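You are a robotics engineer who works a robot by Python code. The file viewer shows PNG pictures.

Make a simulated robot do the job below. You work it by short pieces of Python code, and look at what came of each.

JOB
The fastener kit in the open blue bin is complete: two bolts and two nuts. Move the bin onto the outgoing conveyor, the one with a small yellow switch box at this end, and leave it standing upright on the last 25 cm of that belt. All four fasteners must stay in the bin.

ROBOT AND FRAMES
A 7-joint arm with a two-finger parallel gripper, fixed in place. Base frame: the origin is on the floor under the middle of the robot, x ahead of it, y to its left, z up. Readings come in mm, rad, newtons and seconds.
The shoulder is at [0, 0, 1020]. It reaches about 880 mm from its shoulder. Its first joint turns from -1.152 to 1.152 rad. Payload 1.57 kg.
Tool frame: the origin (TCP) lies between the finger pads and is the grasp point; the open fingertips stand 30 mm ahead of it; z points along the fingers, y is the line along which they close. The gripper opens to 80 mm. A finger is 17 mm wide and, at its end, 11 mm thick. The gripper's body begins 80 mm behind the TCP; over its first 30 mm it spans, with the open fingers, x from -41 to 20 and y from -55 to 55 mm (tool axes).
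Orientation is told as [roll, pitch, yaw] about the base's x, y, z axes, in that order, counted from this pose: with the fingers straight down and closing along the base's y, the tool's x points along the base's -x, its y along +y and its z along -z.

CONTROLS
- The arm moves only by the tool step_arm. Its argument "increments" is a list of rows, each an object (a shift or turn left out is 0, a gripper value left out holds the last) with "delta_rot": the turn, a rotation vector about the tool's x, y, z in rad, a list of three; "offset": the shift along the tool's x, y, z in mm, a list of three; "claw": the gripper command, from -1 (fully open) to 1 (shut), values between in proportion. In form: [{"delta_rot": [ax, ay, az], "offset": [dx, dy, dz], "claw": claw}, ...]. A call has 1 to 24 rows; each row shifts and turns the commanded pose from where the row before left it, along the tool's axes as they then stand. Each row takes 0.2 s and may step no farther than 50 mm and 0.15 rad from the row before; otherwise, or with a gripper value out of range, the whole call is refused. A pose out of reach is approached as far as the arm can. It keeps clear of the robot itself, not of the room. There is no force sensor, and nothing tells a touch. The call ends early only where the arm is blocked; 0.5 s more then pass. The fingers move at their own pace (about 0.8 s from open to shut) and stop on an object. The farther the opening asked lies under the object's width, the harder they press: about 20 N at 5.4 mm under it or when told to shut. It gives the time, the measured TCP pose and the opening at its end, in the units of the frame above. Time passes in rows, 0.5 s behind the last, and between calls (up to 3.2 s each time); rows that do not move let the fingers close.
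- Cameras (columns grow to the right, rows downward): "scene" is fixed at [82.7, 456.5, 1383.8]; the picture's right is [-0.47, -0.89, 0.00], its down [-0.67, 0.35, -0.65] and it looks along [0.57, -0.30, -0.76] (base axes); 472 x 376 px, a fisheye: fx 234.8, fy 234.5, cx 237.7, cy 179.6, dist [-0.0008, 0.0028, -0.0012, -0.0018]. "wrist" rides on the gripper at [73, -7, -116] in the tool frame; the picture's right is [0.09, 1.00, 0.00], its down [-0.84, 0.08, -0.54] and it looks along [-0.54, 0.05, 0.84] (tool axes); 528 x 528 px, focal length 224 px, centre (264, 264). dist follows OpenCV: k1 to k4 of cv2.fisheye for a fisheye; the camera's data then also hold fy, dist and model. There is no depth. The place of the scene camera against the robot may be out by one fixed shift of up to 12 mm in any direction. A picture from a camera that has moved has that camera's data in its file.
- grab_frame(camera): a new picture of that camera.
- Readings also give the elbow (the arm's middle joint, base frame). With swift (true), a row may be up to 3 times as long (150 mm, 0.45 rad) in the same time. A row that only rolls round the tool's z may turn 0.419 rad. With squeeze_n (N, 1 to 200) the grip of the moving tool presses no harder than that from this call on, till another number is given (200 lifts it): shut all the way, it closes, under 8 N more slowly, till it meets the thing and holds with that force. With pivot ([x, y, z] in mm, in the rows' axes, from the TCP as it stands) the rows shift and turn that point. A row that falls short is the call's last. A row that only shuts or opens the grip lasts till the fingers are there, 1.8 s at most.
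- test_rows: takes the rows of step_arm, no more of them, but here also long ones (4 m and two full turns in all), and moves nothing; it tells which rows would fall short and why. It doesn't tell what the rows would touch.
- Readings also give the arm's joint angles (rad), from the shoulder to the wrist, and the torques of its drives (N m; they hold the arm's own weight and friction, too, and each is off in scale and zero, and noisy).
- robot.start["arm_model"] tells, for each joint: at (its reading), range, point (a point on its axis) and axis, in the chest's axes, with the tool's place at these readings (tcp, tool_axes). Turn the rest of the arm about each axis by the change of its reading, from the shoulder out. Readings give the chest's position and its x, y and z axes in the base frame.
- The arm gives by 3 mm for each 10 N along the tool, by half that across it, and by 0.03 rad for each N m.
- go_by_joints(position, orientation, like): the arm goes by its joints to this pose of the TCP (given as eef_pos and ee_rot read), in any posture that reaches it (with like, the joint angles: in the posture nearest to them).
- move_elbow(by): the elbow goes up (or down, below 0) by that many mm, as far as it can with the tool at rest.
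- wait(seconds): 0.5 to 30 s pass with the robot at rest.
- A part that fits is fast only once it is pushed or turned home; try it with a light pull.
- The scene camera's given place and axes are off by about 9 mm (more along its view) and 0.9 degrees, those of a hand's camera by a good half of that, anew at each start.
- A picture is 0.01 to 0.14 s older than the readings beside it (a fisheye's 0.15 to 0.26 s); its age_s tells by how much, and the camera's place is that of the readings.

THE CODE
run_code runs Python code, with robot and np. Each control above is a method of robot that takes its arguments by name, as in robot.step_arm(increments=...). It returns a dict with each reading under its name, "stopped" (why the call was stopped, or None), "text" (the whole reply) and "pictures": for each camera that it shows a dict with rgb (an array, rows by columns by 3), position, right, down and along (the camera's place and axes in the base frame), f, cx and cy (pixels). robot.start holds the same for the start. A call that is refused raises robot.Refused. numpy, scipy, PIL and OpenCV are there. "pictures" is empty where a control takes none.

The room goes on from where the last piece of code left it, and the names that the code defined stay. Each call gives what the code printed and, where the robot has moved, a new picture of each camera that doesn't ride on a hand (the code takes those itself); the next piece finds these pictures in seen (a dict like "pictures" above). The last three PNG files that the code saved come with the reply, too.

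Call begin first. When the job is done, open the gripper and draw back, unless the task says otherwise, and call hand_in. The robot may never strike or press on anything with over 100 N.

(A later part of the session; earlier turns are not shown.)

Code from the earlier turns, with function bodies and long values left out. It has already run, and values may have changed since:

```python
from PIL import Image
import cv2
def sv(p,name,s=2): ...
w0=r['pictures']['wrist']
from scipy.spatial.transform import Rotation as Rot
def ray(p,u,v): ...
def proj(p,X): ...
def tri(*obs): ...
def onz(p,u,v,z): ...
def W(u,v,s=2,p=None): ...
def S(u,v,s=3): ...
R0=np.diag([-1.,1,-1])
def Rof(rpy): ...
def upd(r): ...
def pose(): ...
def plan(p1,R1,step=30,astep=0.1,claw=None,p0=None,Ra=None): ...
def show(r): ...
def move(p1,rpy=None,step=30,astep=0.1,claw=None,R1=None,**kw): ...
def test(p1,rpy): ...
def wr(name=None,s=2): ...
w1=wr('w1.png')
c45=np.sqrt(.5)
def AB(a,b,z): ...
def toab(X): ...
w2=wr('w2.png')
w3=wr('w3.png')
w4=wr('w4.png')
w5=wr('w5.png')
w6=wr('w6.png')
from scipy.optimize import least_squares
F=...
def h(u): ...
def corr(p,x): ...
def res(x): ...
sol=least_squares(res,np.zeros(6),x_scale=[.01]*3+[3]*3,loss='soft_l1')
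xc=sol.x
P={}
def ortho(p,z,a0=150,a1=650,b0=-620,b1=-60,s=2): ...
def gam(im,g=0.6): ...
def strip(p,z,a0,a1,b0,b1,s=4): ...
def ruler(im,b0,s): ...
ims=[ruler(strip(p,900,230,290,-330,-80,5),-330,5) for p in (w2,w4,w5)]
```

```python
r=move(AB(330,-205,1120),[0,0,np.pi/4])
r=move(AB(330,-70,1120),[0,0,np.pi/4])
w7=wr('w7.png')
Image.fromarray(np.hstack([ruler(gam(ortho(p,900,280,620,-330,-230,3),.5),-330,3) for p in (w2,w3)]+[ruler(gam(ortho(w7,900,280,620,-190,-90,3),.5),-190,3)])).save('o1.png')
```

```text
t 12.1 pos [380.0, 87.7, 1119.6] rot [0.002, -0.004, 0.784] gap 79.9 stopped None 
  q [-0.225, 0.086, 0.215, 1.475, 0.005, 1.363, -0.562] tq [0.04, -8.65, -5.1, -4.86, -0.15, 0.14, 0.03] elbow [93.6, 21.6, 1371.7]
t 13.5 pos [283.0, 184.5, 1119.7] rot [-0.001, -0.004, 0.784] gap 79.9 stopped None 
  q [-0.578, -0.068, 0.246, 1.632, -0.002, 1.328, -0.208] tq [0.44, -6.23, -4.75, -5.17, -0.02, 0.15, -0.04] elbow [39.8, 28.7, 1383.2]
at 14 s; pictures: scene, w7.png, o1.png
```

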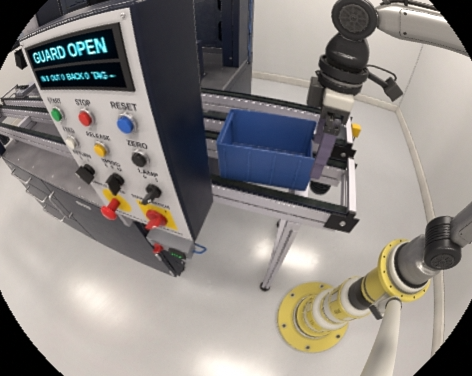

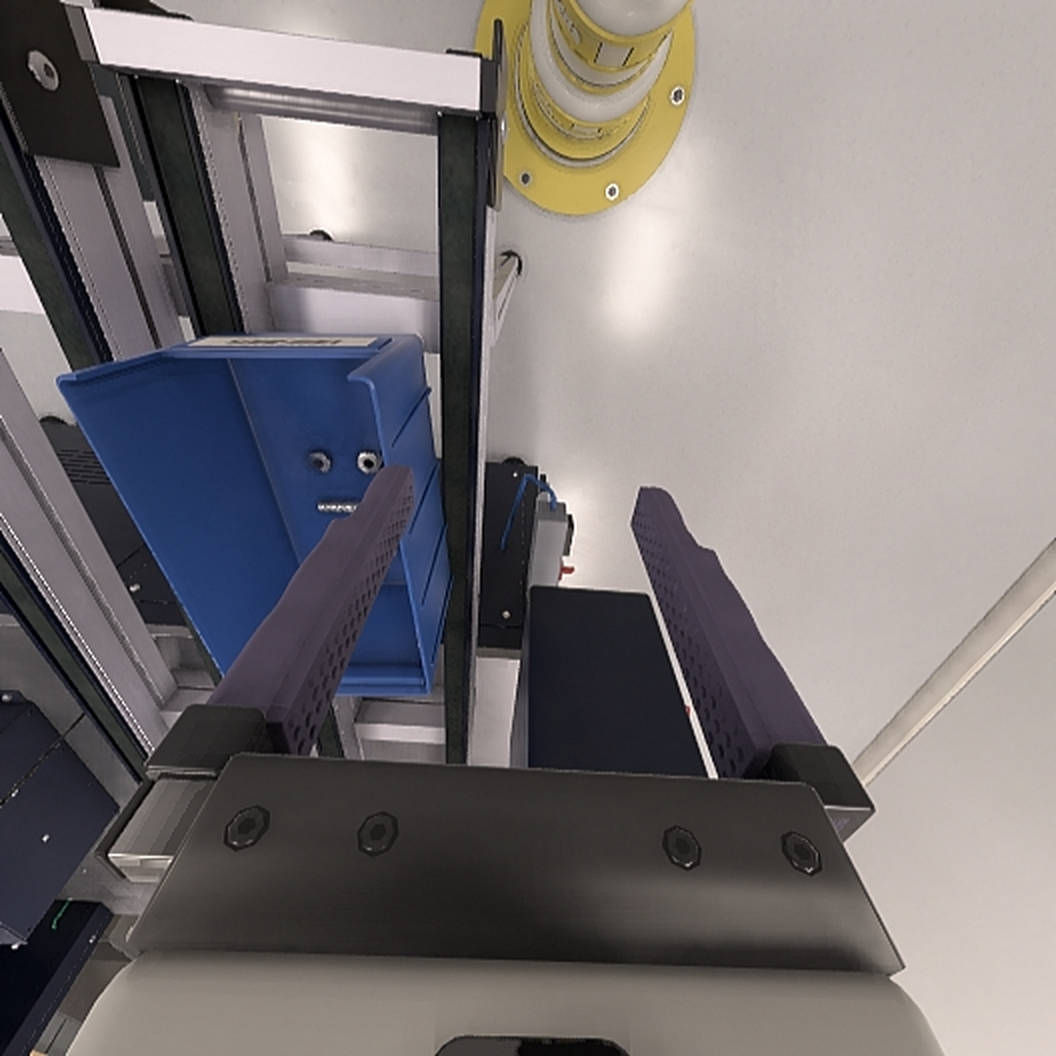

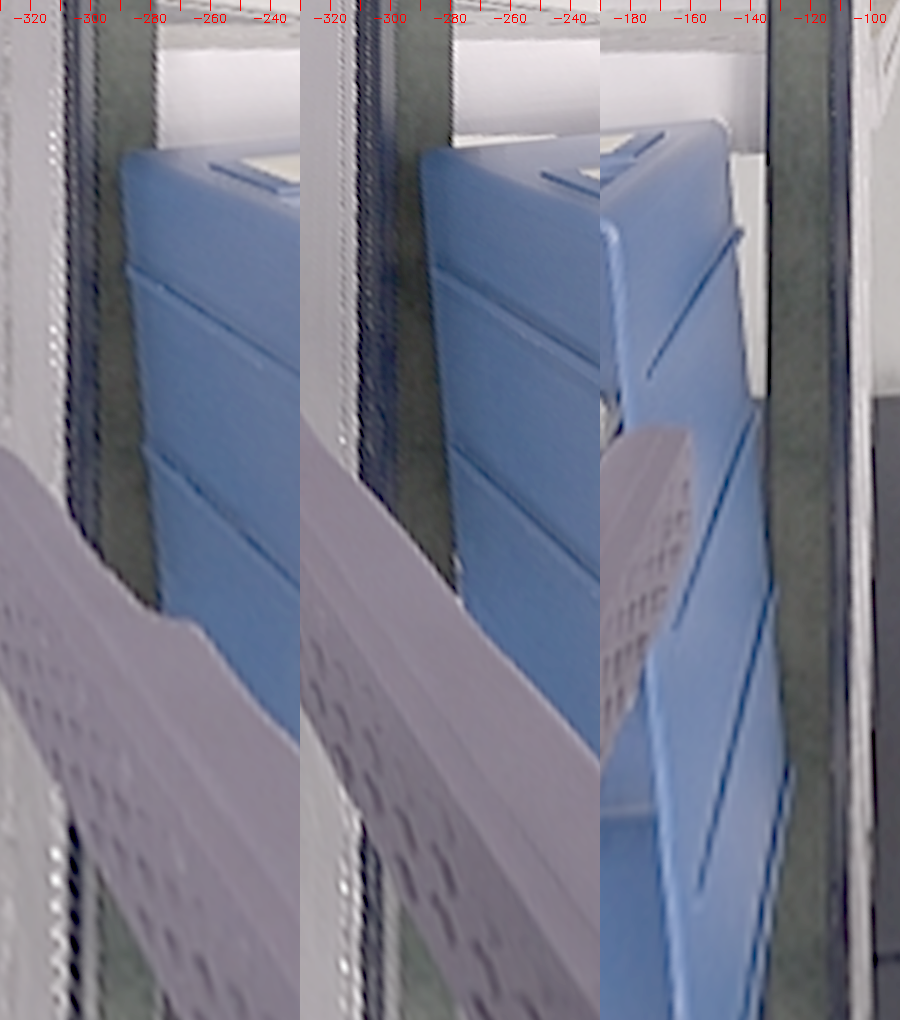

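```python
# check of the camera against the fingertips
r=robot.grab_frame(camera='wrist');p=r['pictures']['wrist']
T,R=pose()
for nm,pp in (('raw',p),('corr',corr(p,xc))):
    for u,v in ((411,466),(640,487)):
        o,d=ray(pp,h(u),h(v));o=R.T@(o-T);d=R.T@d
        print(nm,o+d*(30-o[2])/d[2])
F['binFL'].append((w7,58,379));F['binBR'].append((w7,431,693));F['binFR'].append((w7,372,377))
for k in ('binFL','binFR','binBR'):
    X,e=tri(*[(corr(p,xc),h(u),h(v)) for p,u,v in F[k]]);print(k,toab(X),e)
yaw=np.radians(45+5.2)
r=move(AB(330,-138,1120),[0,0,yaw],claw=0.0)
r=move(AB(443,-138,1075),[0,0,yaw])
w8=wr('w8.png')
```

```text
raw [  1.3 -41.3  30. ]
raw [ 0.8 41.  30. ]
corr [  6.1 -43.6  30. ]
corr [ 5.7 38.8 30. ]
binFL [ 329.1 -292.8 1020.8] [0.3 0.8 0.9 0.4 1.4]
binFR [ 315.2 -145.9 1021.8] [0.8 1.3 1.1 0.8 1.  0.3]
binBR [ 543.9 -124.3 1026. ] [0.4 1.5 1.1 0.4 1.4 0.8]
t 14.6 pos [333.3, 135.8, 1119.5] rot [0.001, 0.002, 0.879] gap 40.2 stopped None 
  q [-0.389, 0.002, 0.234, 1.56, 0.0, 1.347, -0.49] tq [-0.37, -6.99, -4.58, -5.03, -0.18, 0.01, 0.09] elbow [67.7, 28.1, 1376.9]
t 16.1 pos [412.2, 216.9, 1072.6] rot [-0.001, 0.004, 0.879] gap 40.2 stopped None 
  q [-0.485, 0.321, 0.22, 1.285, -0.003, 1.319, -0.393] tq [0.19, -12.33, -5.43, -4.48, 0.01, -0.04, 0.06] elbow [156.8, 84.3, 1340.0]
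at 16 s; pictures: scene, w8.png
```

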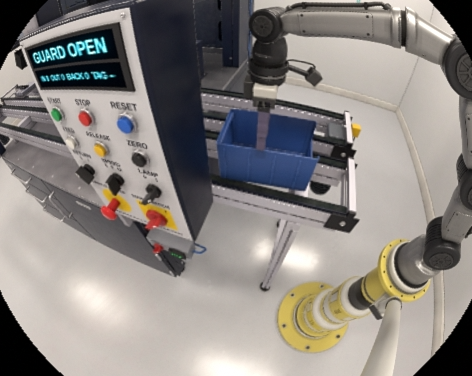

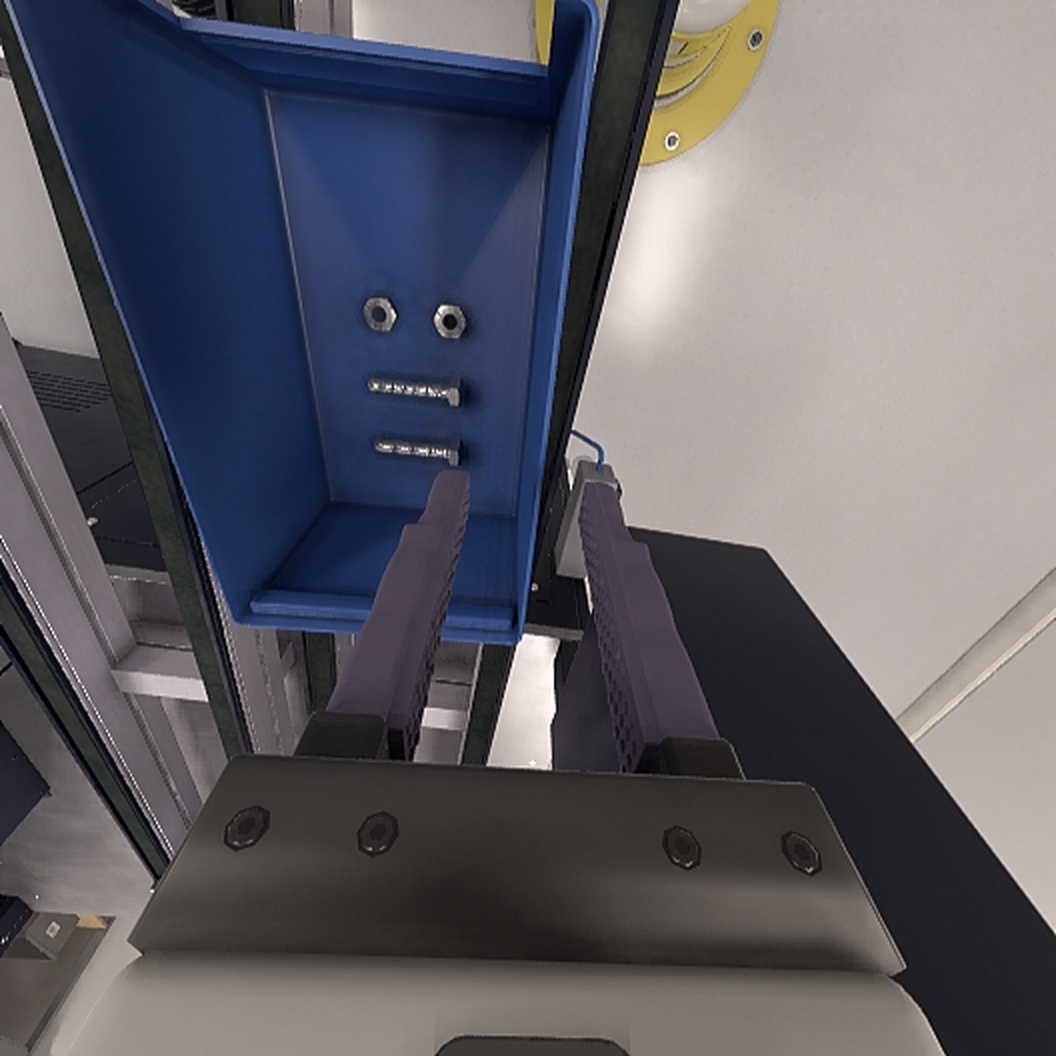

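```python
def intool(p,u,v,z,c=True):
    T,R=pose();X=onz(corr(p,xc) if c else p,h(u),h(v),z);return R.T@(X-T)
for u,v in ((598,14),(585,14),(522,630),(541,480),(532,480)):
    print(intool(w8,u,v,1022),intool(w8,u,v,1022,False))
r=move(AB(443,-135.5,1030),step=15)
r=move(AB(443,-135.5,988),step=15)
w9=wr('w9.png')
sv(robot.grab_frame(camera='scene')['pictures']['scene'],'s.png',3)
```

```text
[126.5   4.3  51.1] [122.4   6.8  51.1]
[126.2   1.   51.1] [122.1   3.5  51.1]
[-93.4   4.1  50.2] [-96.1   6.1  50.2]
[-5.4  4.3 50.6] [-9.8  6.5 50.6]
[-5.7  0.6 50.6] [-10.1   2.8  50.6]
t 17.3 pos [411.8, 217.3, 1030.4] rot [-0.002, 0.001, 0.878] gap 40.2 stopped None 
  q [-0.489, 0.312, 0.283, 1.358, -0.003, 1.189, -0.389] tq [0.08, -12.48, -5.62, -4.32, -0.05, -0.05, -0.01] elbow [163.5, 84.8, 1332.6]
t 18.2 pos [409.9, 217.4, 987.9] rot [-0.001, 0.003, 0.88] gap 40.2 stopped None 
  q [-0.489, 0.326, 0.339, 1.405, -0.003, 1.075, -0.387] tq [0.11, -12.87, -5.7, -3.99, -0.08, -0.05, 0.02] elbow [171.1, 91.5, 1323.9]
at 18 s; pictures: scene, w9.png, s.png
```

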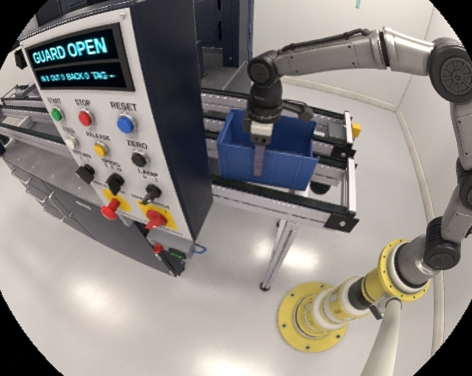

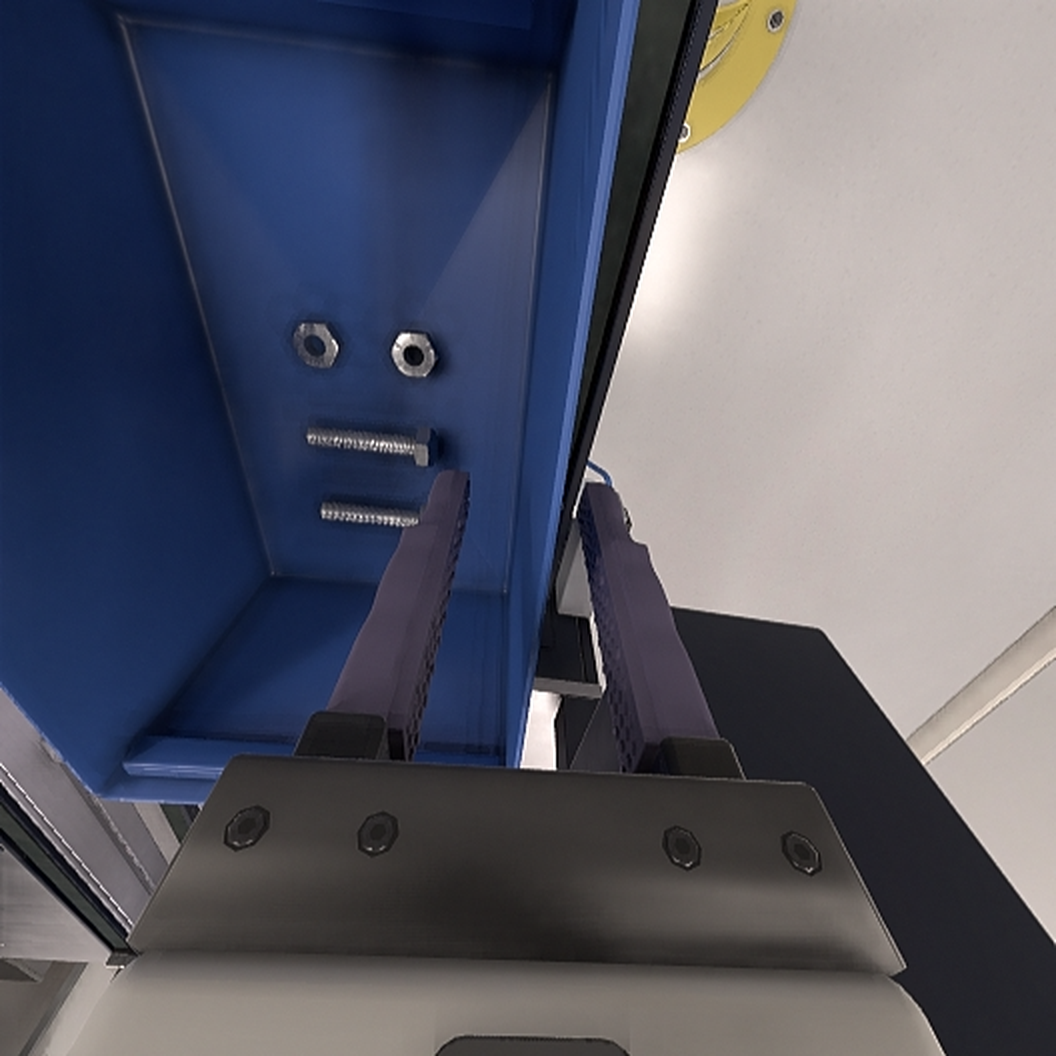

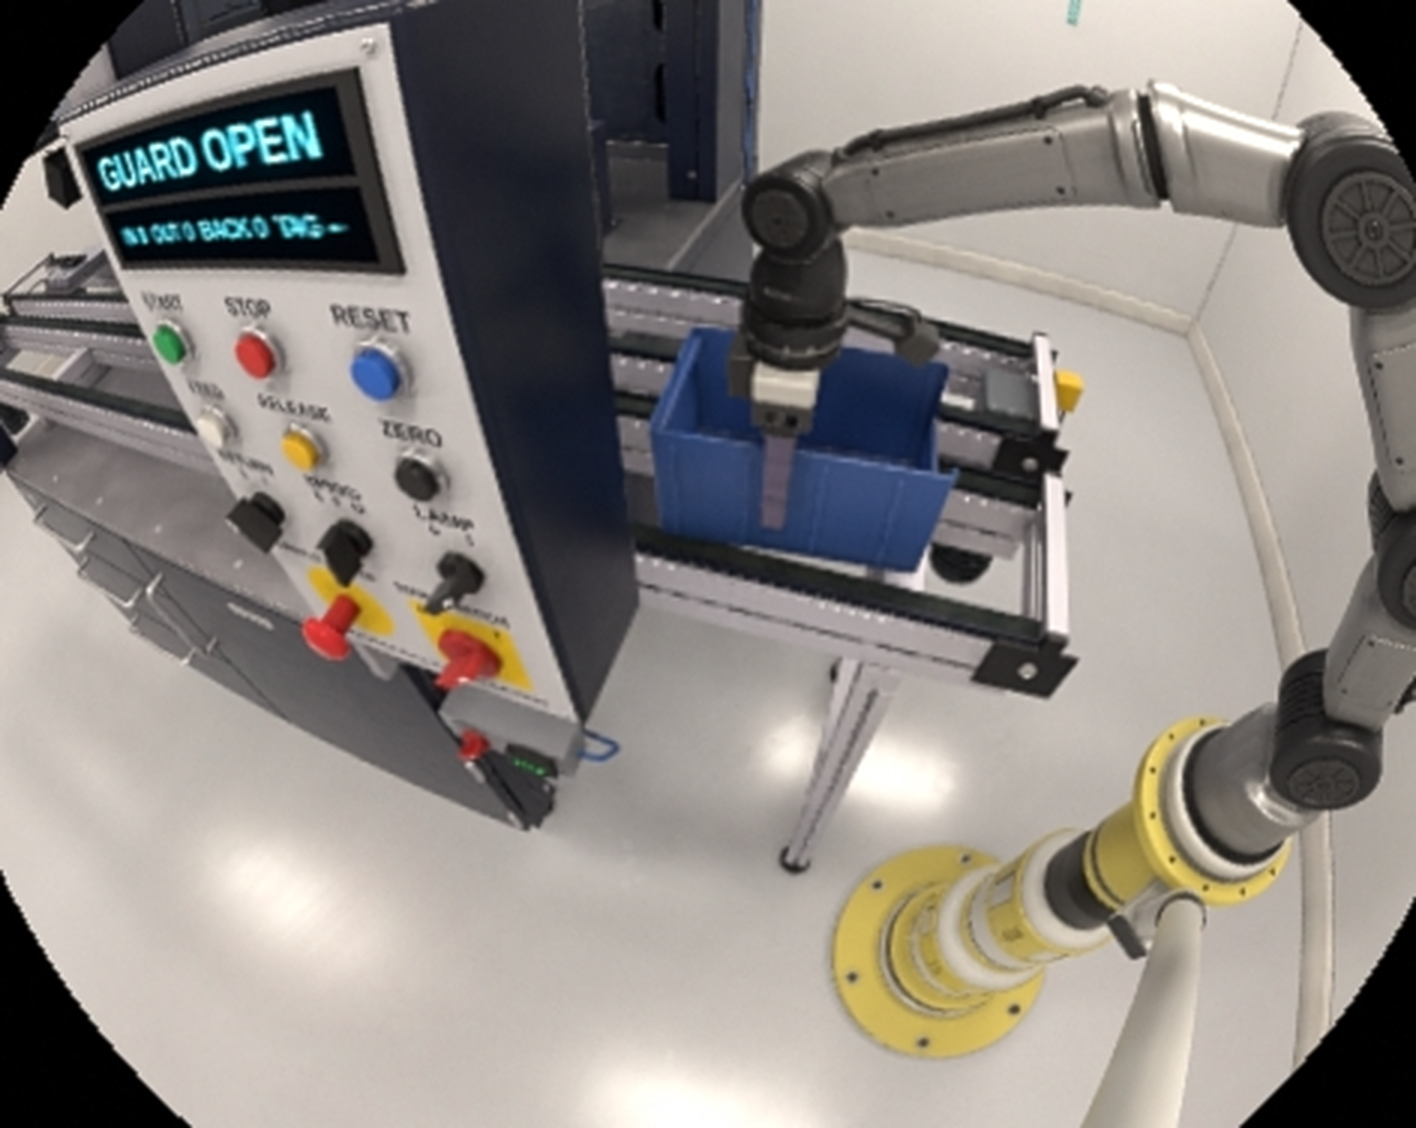

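```python
for u,v in ((640,5),(622,5),(562,485),(545,485),(522,760),(508,750)):
    print(intool(w9,u,v,1022),intool(w9,u,v,1022,False))
r=move(AB(443,-134.0,988),step=15)
r=upd(robot.step_arm(increments=[{'claw':0.4},{'claw':0.7},{'claw':1.0},{},{}]));show(r)
Tg,Rg=pose()
w10=wr('w10.png')
```

```text
[105.2   3.  -33.8] [ 99.7   5.5 -33.8]
[105.    0.9 -33.8] [ 99.4   3.3 -33.8]
[ 38.9   2.4 -34. ] [ 32.7   4.6 -34. ]
[ 38.6  -1.1 -34. ] [ 32.4   1.2 -34. ]
[-63.7   2.8 -34.3] [-67.3   4.8 -34.3]
[-58.3  -2.1 -34.3] [-62.1  -0.1 -34.3]
t 18.6 pos [410.1, 219.5, 989.6] rot [-0.003, 0.001, 0.878] gap 40.2 stopped None 
  q [-0.492, 0.325, 0.339, 1.405, -0.003, 1.073, -0.386] tq [-0.14, -11.73, -5.88, -4.32, -0.1, 0.01, 0.15] elbow [172.0, 93.5, 1321.9]
t 20.4 pos [409.7, 218.6, 989.4] rot [-0.019, 0.002, 0.879] gap 2.7 stopped None 
  q [-0.499, 0.321, 0.34, 1.407, -0.021, 1.068, -0.368] tq [-0.22, -11.18, -5.4, -3.62, 0.32, 0.4, -0.07] elbow [170.6, 93.4, 1324.5]
at 20 s; pictures: scene, w10.png
```

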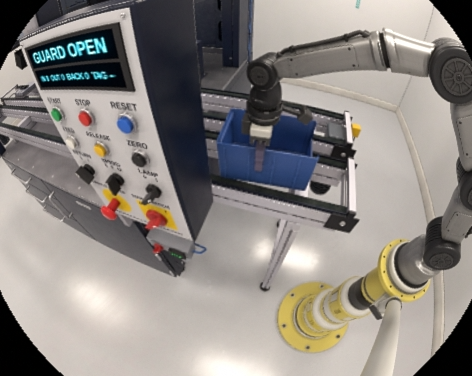

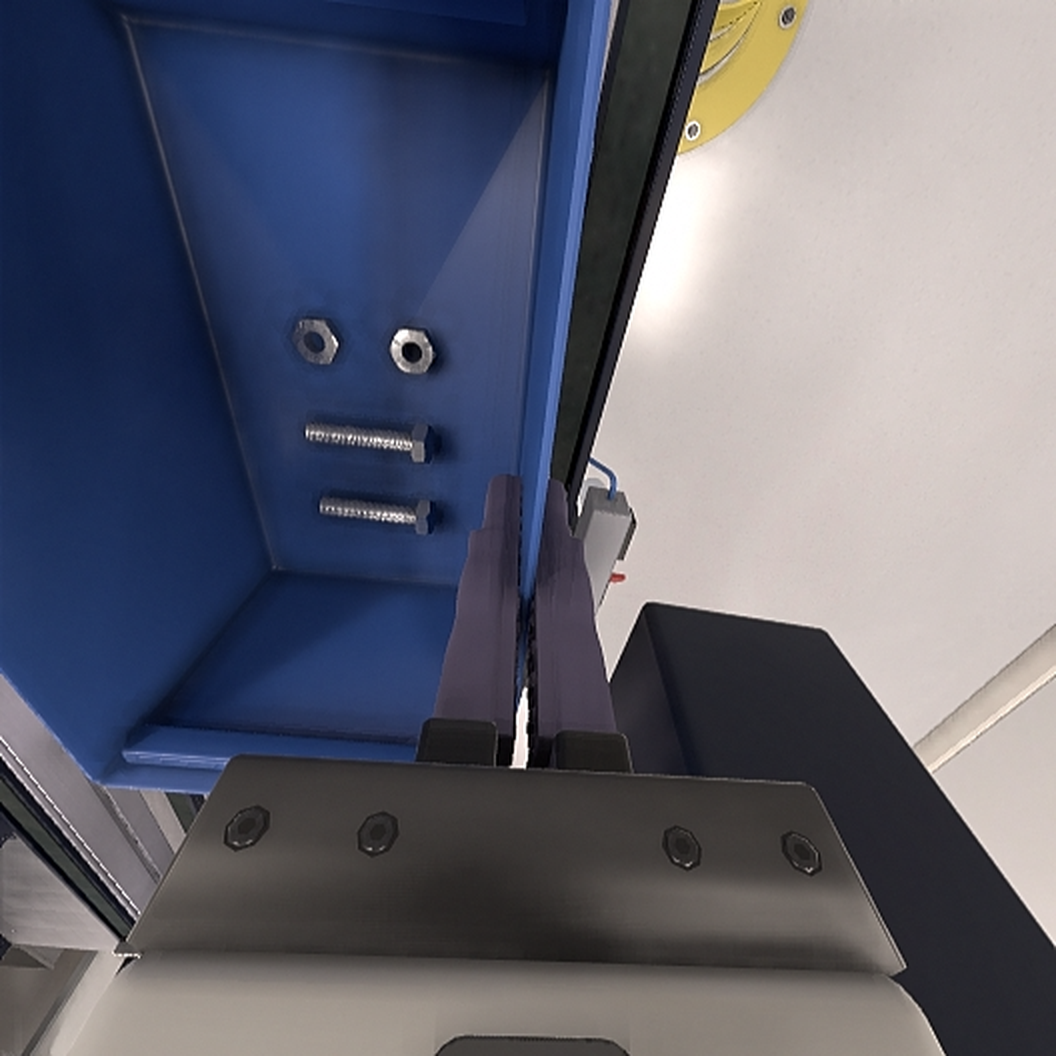

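```python
r=move(AB(443,-134.0,1003),step=5)
r=move(AB(443,-134.0,1050),step=10)
w11=wr('w11.png')
sv(robot.grab_frame(camera='scene')['pictures']['scene'],'s.png',3)
```

```text
t 21.4 pos [409.6, 219.4, 1004.4] rot [0.007, 0.003, 0.877] gap 2.7 stopped None 
  q [-0.487, 0.321, 0.318, 1.386, 0.007, 1.121, -0.394] tq [0.1, -15.18, -7.22, -5.79, -0.37, -0.1, -0.05] elbow [169.4, 91.3, 1326.8]
t 22.8 pos [407.9, 218.3, 1051.8] rot [0.0, -0.004, 0.877] gap 2.7 stopped None 
  q [-0.492, 0.304, 0.258, 1.333, 0.0, 1.244, -0.386] tq [0.02, -14.37, -7.35, -6.15, -0.24, -0.14, -0.05] elbow [156.4, 83.7, 1336.2]
at 23 s; pictures: scene, w11.png, s.png
```

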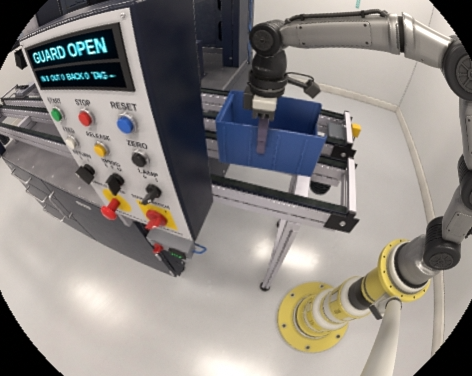

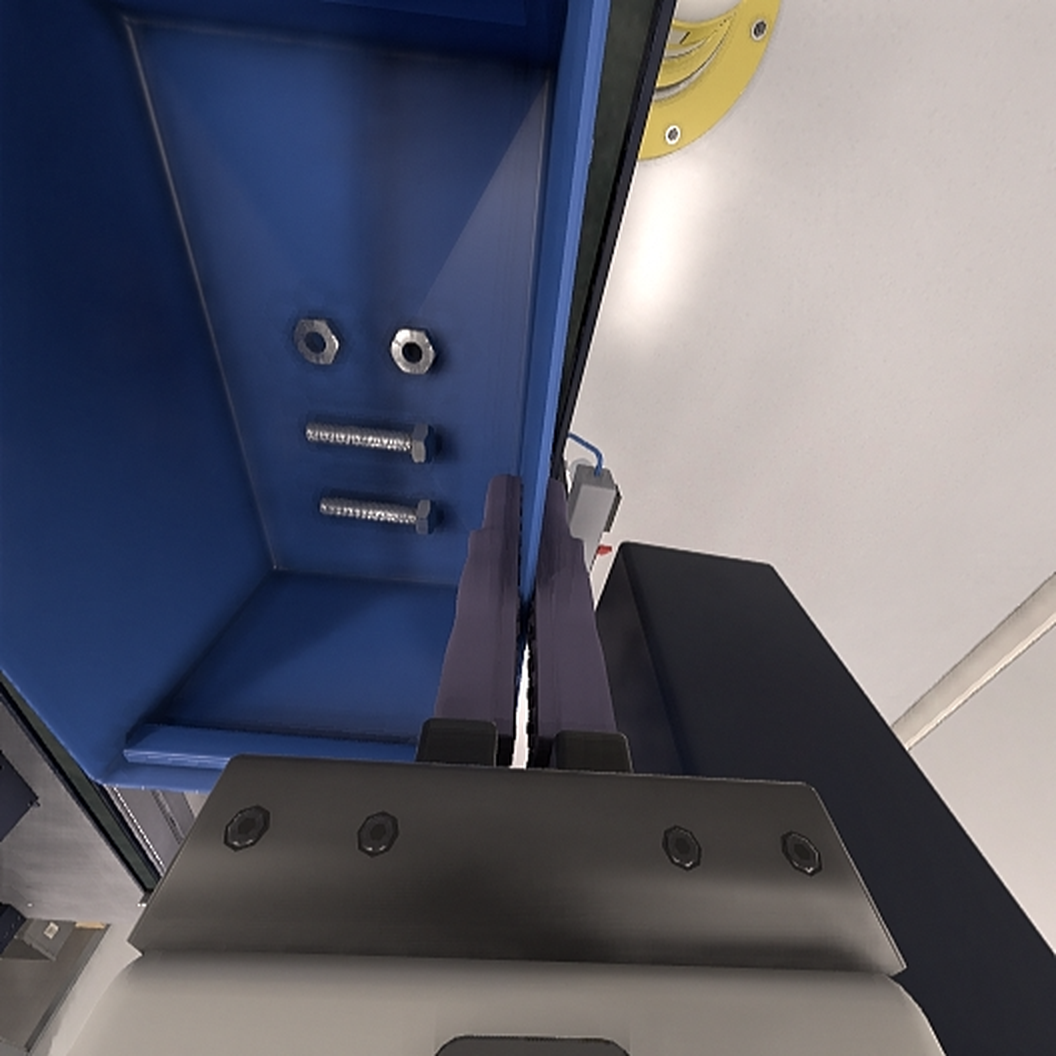

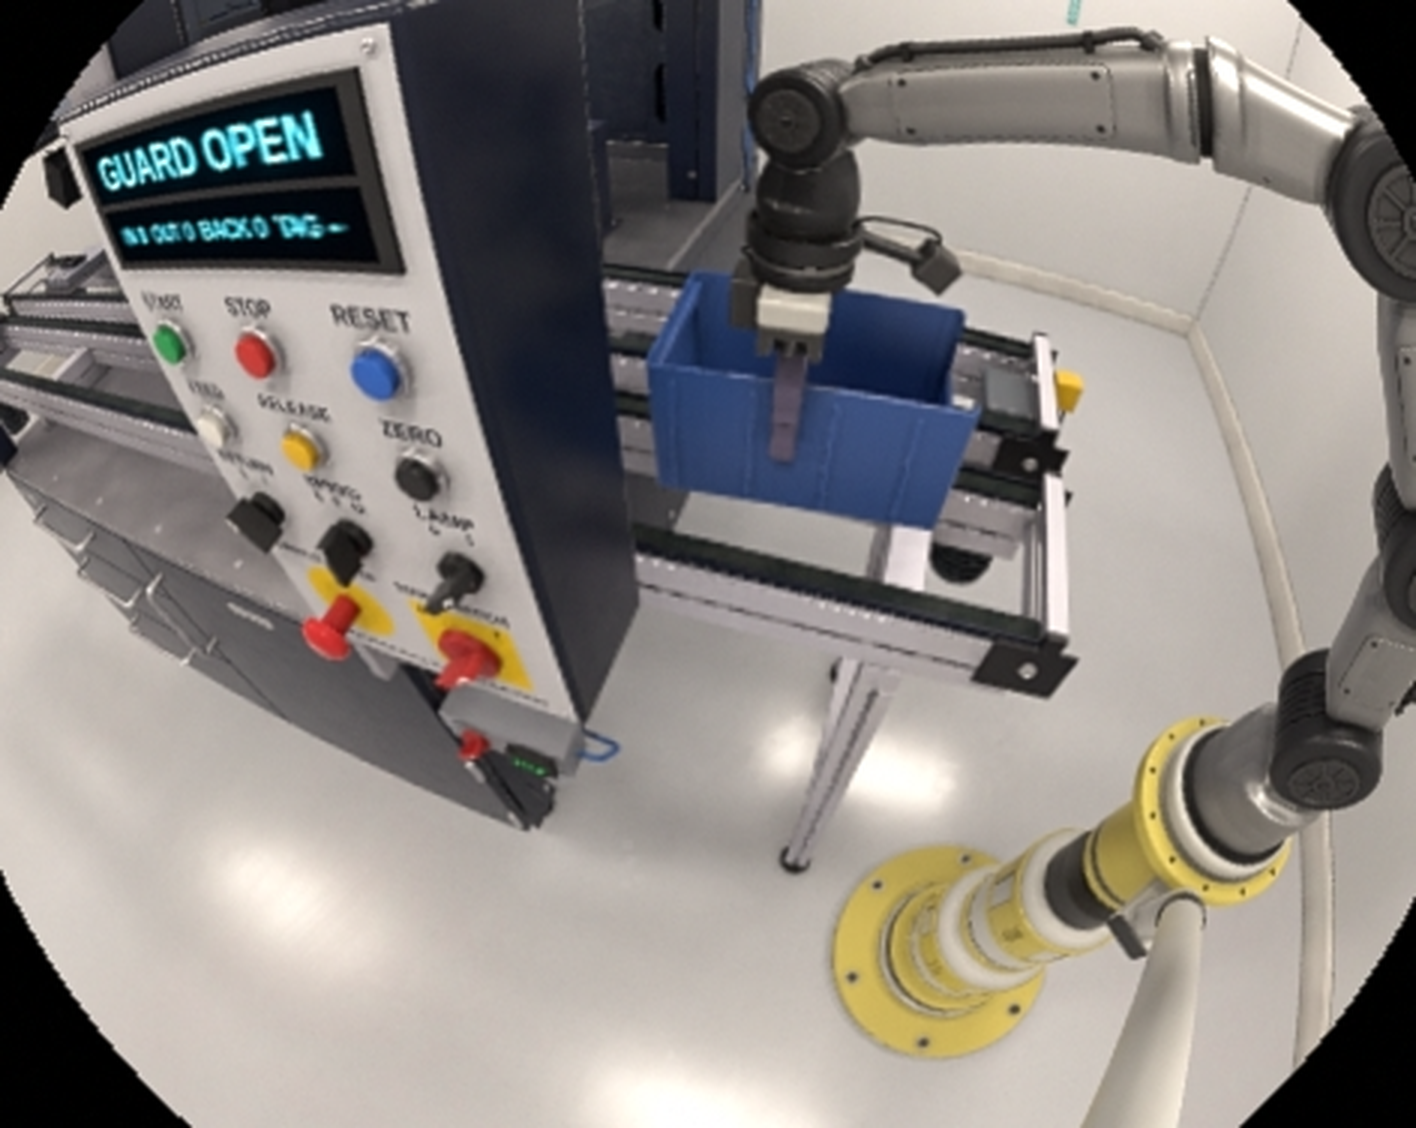

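```python
c9=corr(w9,xc);c11=corr(w11,xc)
pairs=[((125,17),(128,20),903),((553,73),(548,70),903),((273,574),(274,569),903),((315,345),(316,341),910),((414,354),(412,351),910),((95,797),(97,785),1023),((124,767),(125,754),1013),((308,436),(307,433),908),((322,511),(321,507),908)]
Xs=np.array([onz(c9,h(a[0]),h(a[1]),z) for a,b,z in pairs]);print(np.array([toab(X) for X in Xs]))
rimX=np.array([onz(c9,h(640),h(5),1022),onz(c9,h(562),h(485),1022)])
C0=AB(440.3,-208.2,900)
def binfit(cam,uv,rimuv):
    def f(x):
        Rb=Rot.from_rotvec(x[:3]).as_matrix();tr=lambda X:Rb@(X-C0)+C0+x[3:]
        out=[]
        for X,b in zip(Xs,uv): out+=list(proj(cam,tr(X))-[h(b[0]),h(b[1])])
        p1,p2=[proj(cam,tr(X)) for X in rimX];n=np.array([p2[1]-p1[1],p1[0]-p2[0]]);n/=np.linalg.norm(n)
        for b in rimuv: out.append(n@(np.array([h(b[0]),h(b[1])])-p1))
        return np.array(out)
    T,_=pose()
    s=least_squares(f,np.r_[0,0,0,T-Tg],x_scale=[.01]*3+[1]*3);print('res',np.round(s.fun,1));return s.x
x=binfit(c11,[b for a,b,z in pairs],[(609,5),(549,480)])
print('rot (a,b,z) mrad',toab(x[:3])*1000,'centre',toab(C0+x[3:]))
T11,R11=pose()
Rb=Rot.from_rotvec(x[:3]).as_matrix()
Rtb=R11.T@Rb; Ctb=R11.T@(C0+x[3:]-T11)   # bin (rest orientation = identity) in tool
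print(Ctb)
def tool_for(a,b,z,dyaw):
    Rbt=Rot.from_euler('z',dyaw).as_matrix();Rt=Rbt@Rtb.T
    return AB(a,b,z)-Rt@Ctb,Rt
def binnow():
    T,R=pose();print('bin centre',toab(T+R@Ctb),'rot mrad',toab(Rot.from_matrix(R@Rtb).as_rotvec())*1000)
Tt,Rt=tool_for(331,-476,960,np.radians(0.8));print(toab(Tt),Rot.from_matrix(Rt@R0.T).as_euler('xyz')*1000)
print(robot.test_rows(increments=plan(Tt,Rt,50,.15))['text'])
```

```text
[[ 333.2 -283.3  903. ]
 [ 321.  -152.4  903. ]
 [ 552.4 -266.1  903. ]
 [ 417.8 -230.4  910. ]
 [ 413.9 -190.7  910. ]
 [ 557.5 -272.7 1023. ]
 [ 555.6 -269.5 1013. ]
 [ 459.7 -237.3  908. ]
 [ 500.  -233.6  908. ]]
res [ 0.1 -0.  -0.3  0.1  0.4  0.1 -0.8  0.3 -0.1 -0.4 -0.2 -0.2  0.2  0.9
  0.6 -0.5  0.7 -0.2 -0.7  1.2]
rot (a,b,z) mrad [14.1 -3.9  4.9] centre [ 441.4 -205.7  959.7]
[  8.3 -71.2  92.1]
[ 332.1 -403.  1051.1] [-13.7   1.1 886.1]
every row is in reach
at 23 s; pictures: scene
```

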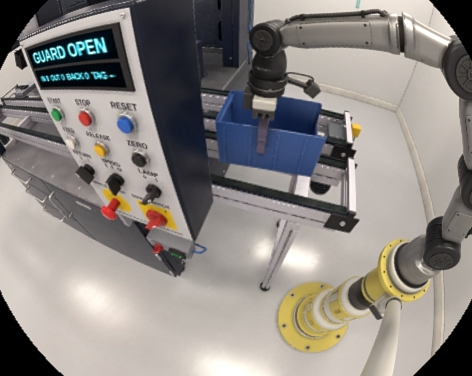

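```python
Tt,Rt=tool_for(336,-476,962,np.radians(0.8))
r=move(Tt,R1=Rt,step=13);binnow()
w12=wr('w12.png')
sv(robot.grab_frame(camera='scene')['pictures']['scene'],'s.png',3)
```

```text
t 27.8 pos [524.4, -47.4, 1053.6] rot [-0.013, -0.003, 0.886] gap 2.7 stopped None 
  q [0.086, 0.524, 0.175, 1.068, -0.007, 1.363, -0.972] tq [-0.74, -17.03, -7.62, -6.39, -0.31, -0.34, 0.09] elbow [230.6, -21.7, 1303.0]
bin centre [ 336.6 -477.2  962.4] rot mrad [ 1.1 -4.1 13.9]
at 28 s; pictures: scene, w12.png, s.png
```

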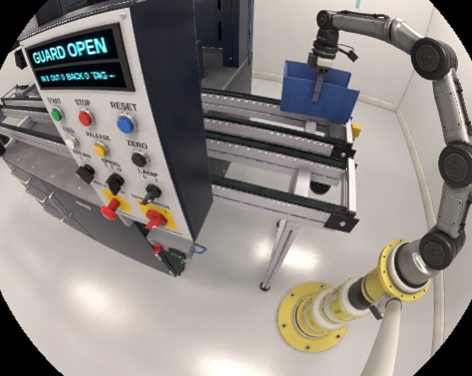

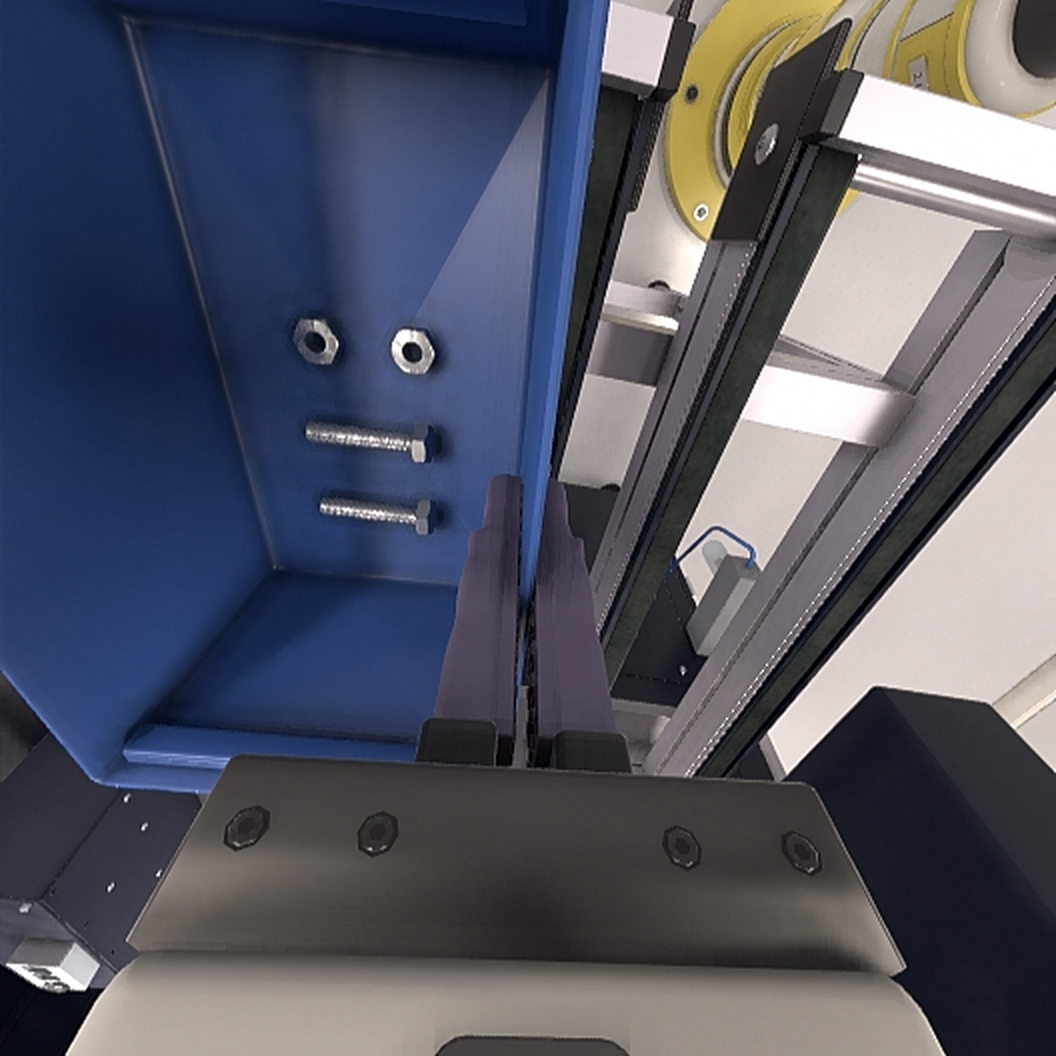

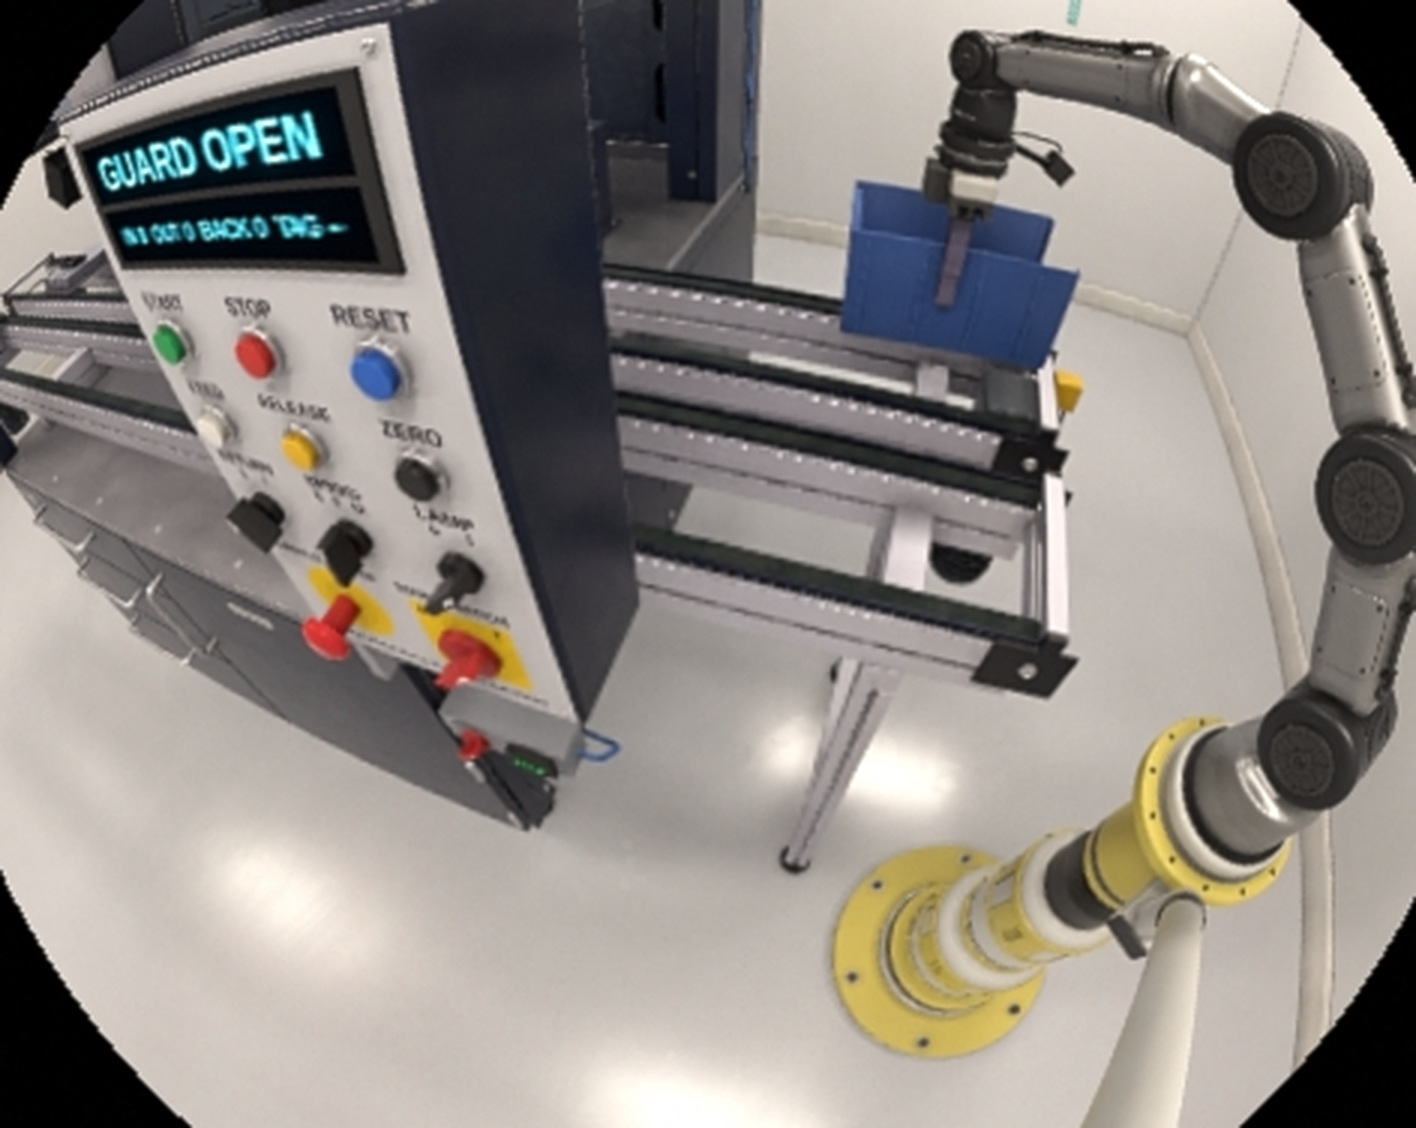

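```python
c=corr(w12,xc)
print('outRf',toab(onz(c,h(657),h(87),915)),'inLf',toab(onz(c,h(838),h(137),915)))
Tt,Rt=tool_for(334,-475.7,925,np.radians(0.8))
r=move(Tt,R1=Rt,step=8);binnow()
Tt,Rt=tool_for(332,-475.7,908,np.radians(0.8))
r=move(Tt,R1=Rt,step=5);binnow()
w13=wr('w13.png')
Image.fromarray(ruler(gam(ortho(w13,900,170,420,-440,-250,4),.5),-440,4)).save('o1.png')
sc=robot.grab_frame(camera='scene')['pictures']['scene']
Image.fromarray(sc['rgb'][60:180,250:390]).resize((1120,960),Image.BICUBIC).save('s.png')
```

```text
outRf [ 203.4 -380.4  915. ] inLf [ 203.4 -299.9  915. ]
t 29.2 pos [521.3, -46.2, 1016.4] rot [-0.013, -0.003, 0.886] gap 2.7 stopped None 
  q [0.087, 0.508, 0.232, 1.138, -0.007, 1.25, -0.972] tq [-0.14, -17.17, -7.27, -6.09, -0.3, -0.35, -0.02] elbow [236.5, -18.2, 1299.0]
bin centre [ 335.2 -474.2  925.2] rot mrad [ 1.1 -4.1 13.9]
t 30.4 pos [520.3, -49.4, 1000.4] rot [-0.013, -0.003, 0.886] gap 2.7 stopped None 
  q [0.091, 0.506, 0.257, 1.166, -0.007, 1.201, -0.976] tq [-0.31, -18.01, -7.85, -6.04, -0.31, -0.31, 0.06] elbow [236.6, -21.9, 1296.2]
bin centre [ 332.2 -475.7  909.2] rot mrad [ 1.1 -4.1 13.9]
at 30 s; pictures: scene, w13.png, o1.png, s.png
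```

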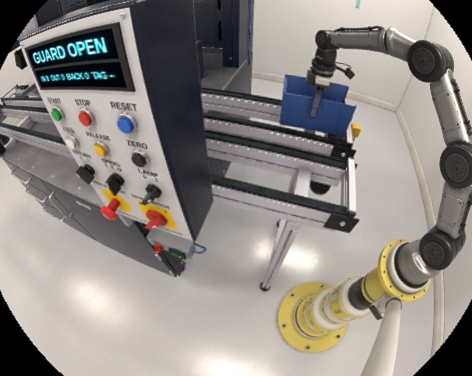

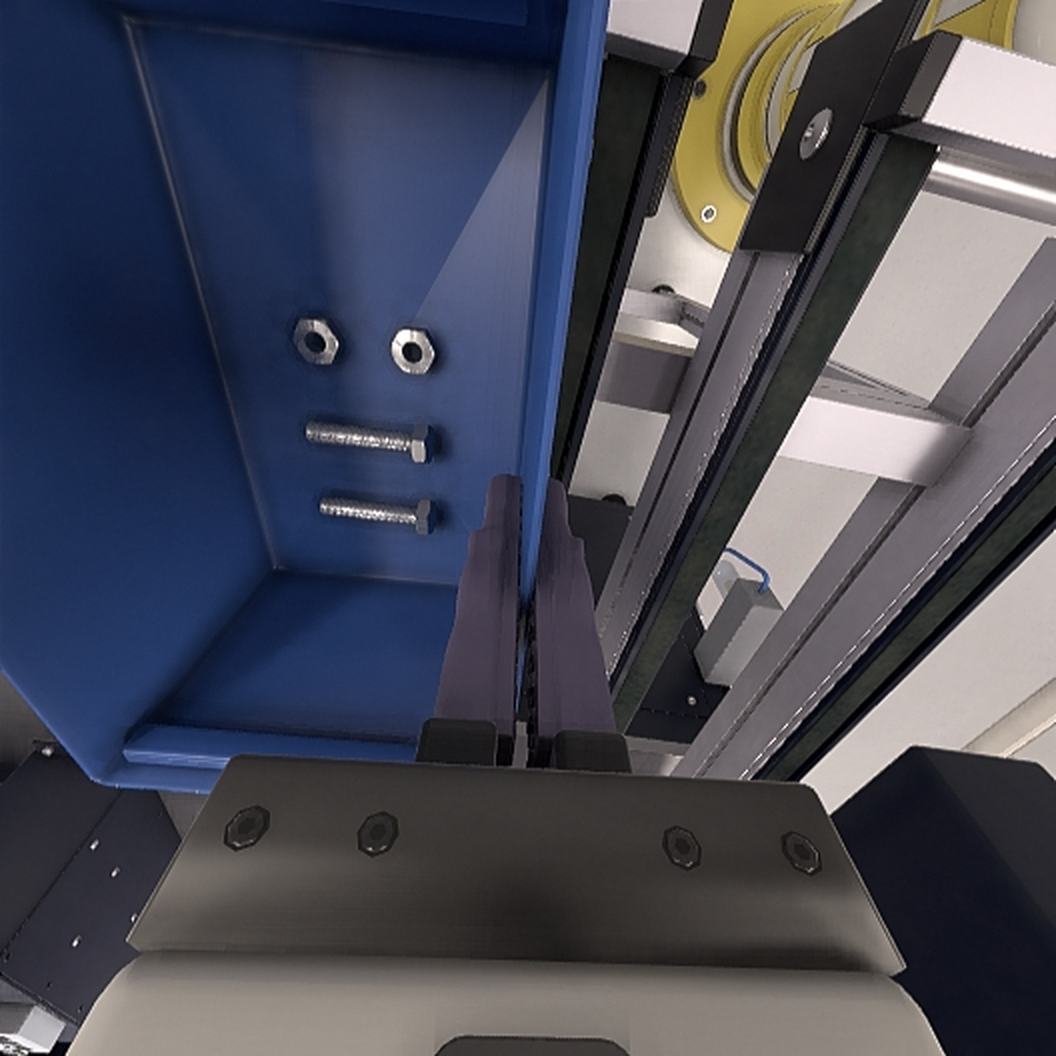

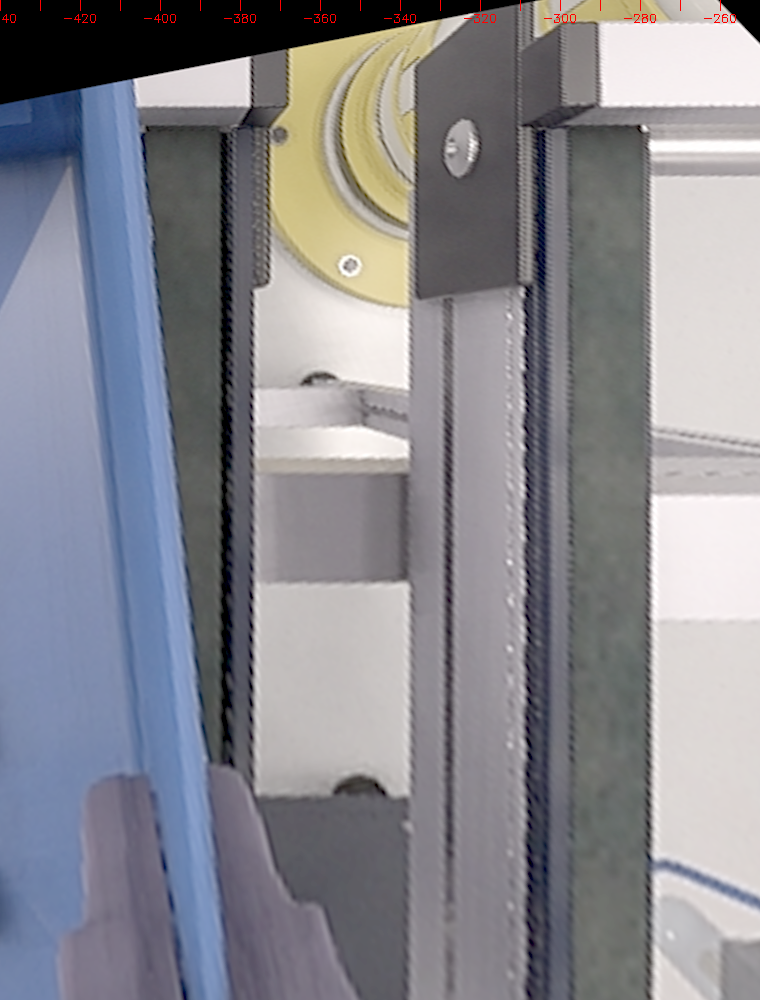

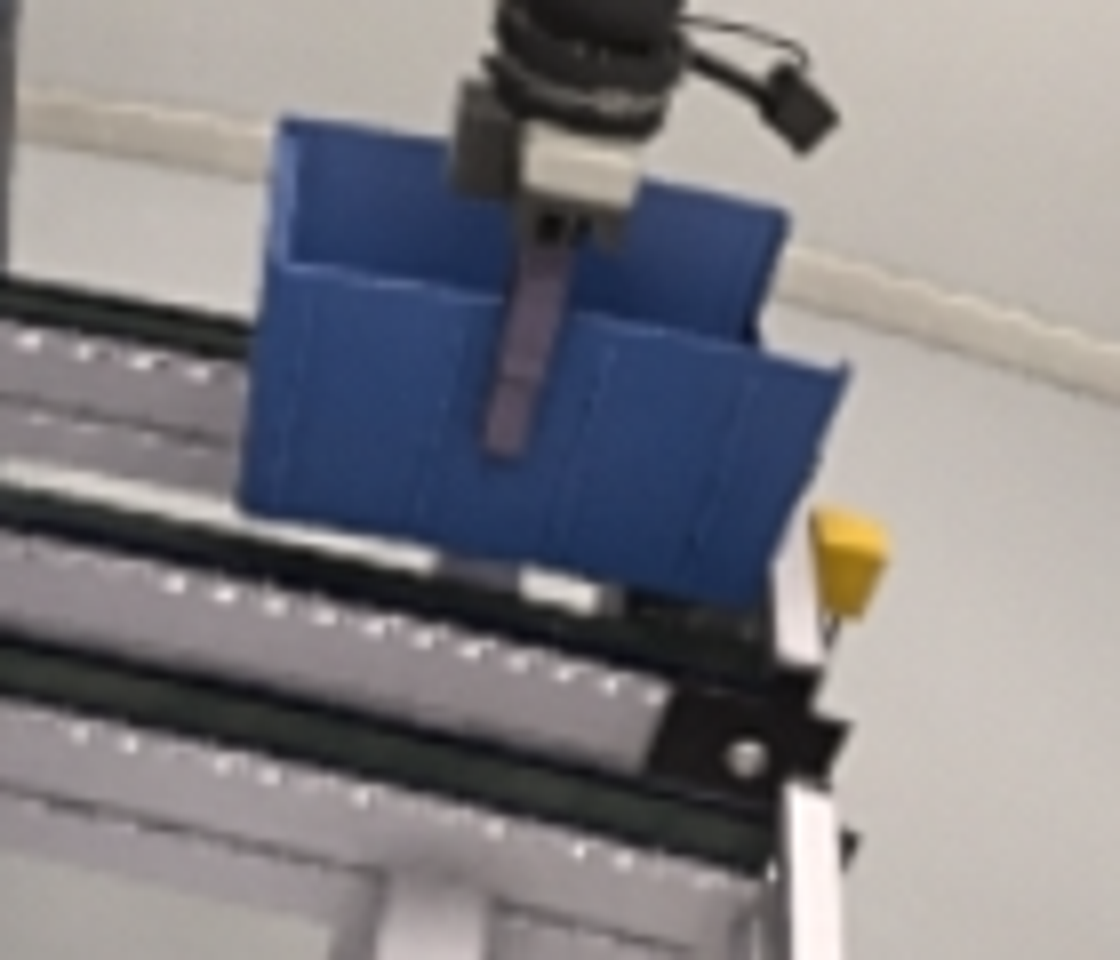

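```python
for z in (904,901,899,897.5):
    Tt,Rt=tool_for(330,-475.8,z,np.radians(0.8))
    r=move(Tt,R1=Rt,step=2.5);binnow()
w14=wr('w14.png')
sc=robot.grab_frame(camera='scene')['pictures']['scene']
Image.fromarray(sc['rgb'][60:180,250:390]).resize((1120,960),Image.BICUBIC).save('s.png')
```

```text
t 31.3 pos [520.6, -50.6, 994.5] rot [-0.013, -0.003, 0.886] gap 2.7 stopped None 
  q [0.094, 0.501, 0.267, 1.178, -0.007, 1.183, -0.979] tq [-0.55, -17.27, -8.18, -6.62, -0.32, -0.19, 0.05] elbow [236.6, -21.9, 1296.2]
bin centre [ 331.6 -476.8  903.3] rot mrad [ 1.1 -4.1 13.9]
t 32.1 pos [518.6, -49.5, 991.7] rot [-0.013, -0.003, 0.886] gap 2.7 stopped None 
  q [0.094, 0.503, 0.271, 1.18, -0.007, 1.176, -0.979] tq [0.18, -16.86, -8.38, -6.07, -0.26, -0.13, -0.01] elbow [236.3, -20.3, 1294.6]
bin centre [ 331.  -474.6  900.5] rot mrad [ 1.1 -4.1 13.9]
t 32.5 pos [519.4, -50.8, 990.7] rot [-0.017, 0.0, 0.888] gap 2.7 stopped None 
  q [0.091, 0.499, 0.274, 1.185, -0.012, 1.168, -0.974] tq [-0.39, -16.78, -7.44, -5.43, -0.24, -0.31, 0.08] elbow [236.3, -20.3, 1294.6]
bin centre [ 330.5 -476.5  899.9] rot mrad [-3.1 -1.4 15.9]
t 33.0 pos [517.8, -51.4, 990.0] rot [-0.023, 0.0, 0.888] gap 2.7 stopped None 
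  q [0.093, 0.496, 0.276, 1.19, -0.014, 1.161, -0.974] tq [0.42, -15.56, -7.29, -5.54, -0.19, 0.08, 0.09] elbow [235.8, -21.0, 1294.0]
bin centre [ 329.  -476.3  899.6] rot mrad [-9.1 -2.  15.9]
at 33 s; pictures: scene, w14.png, s.png
```

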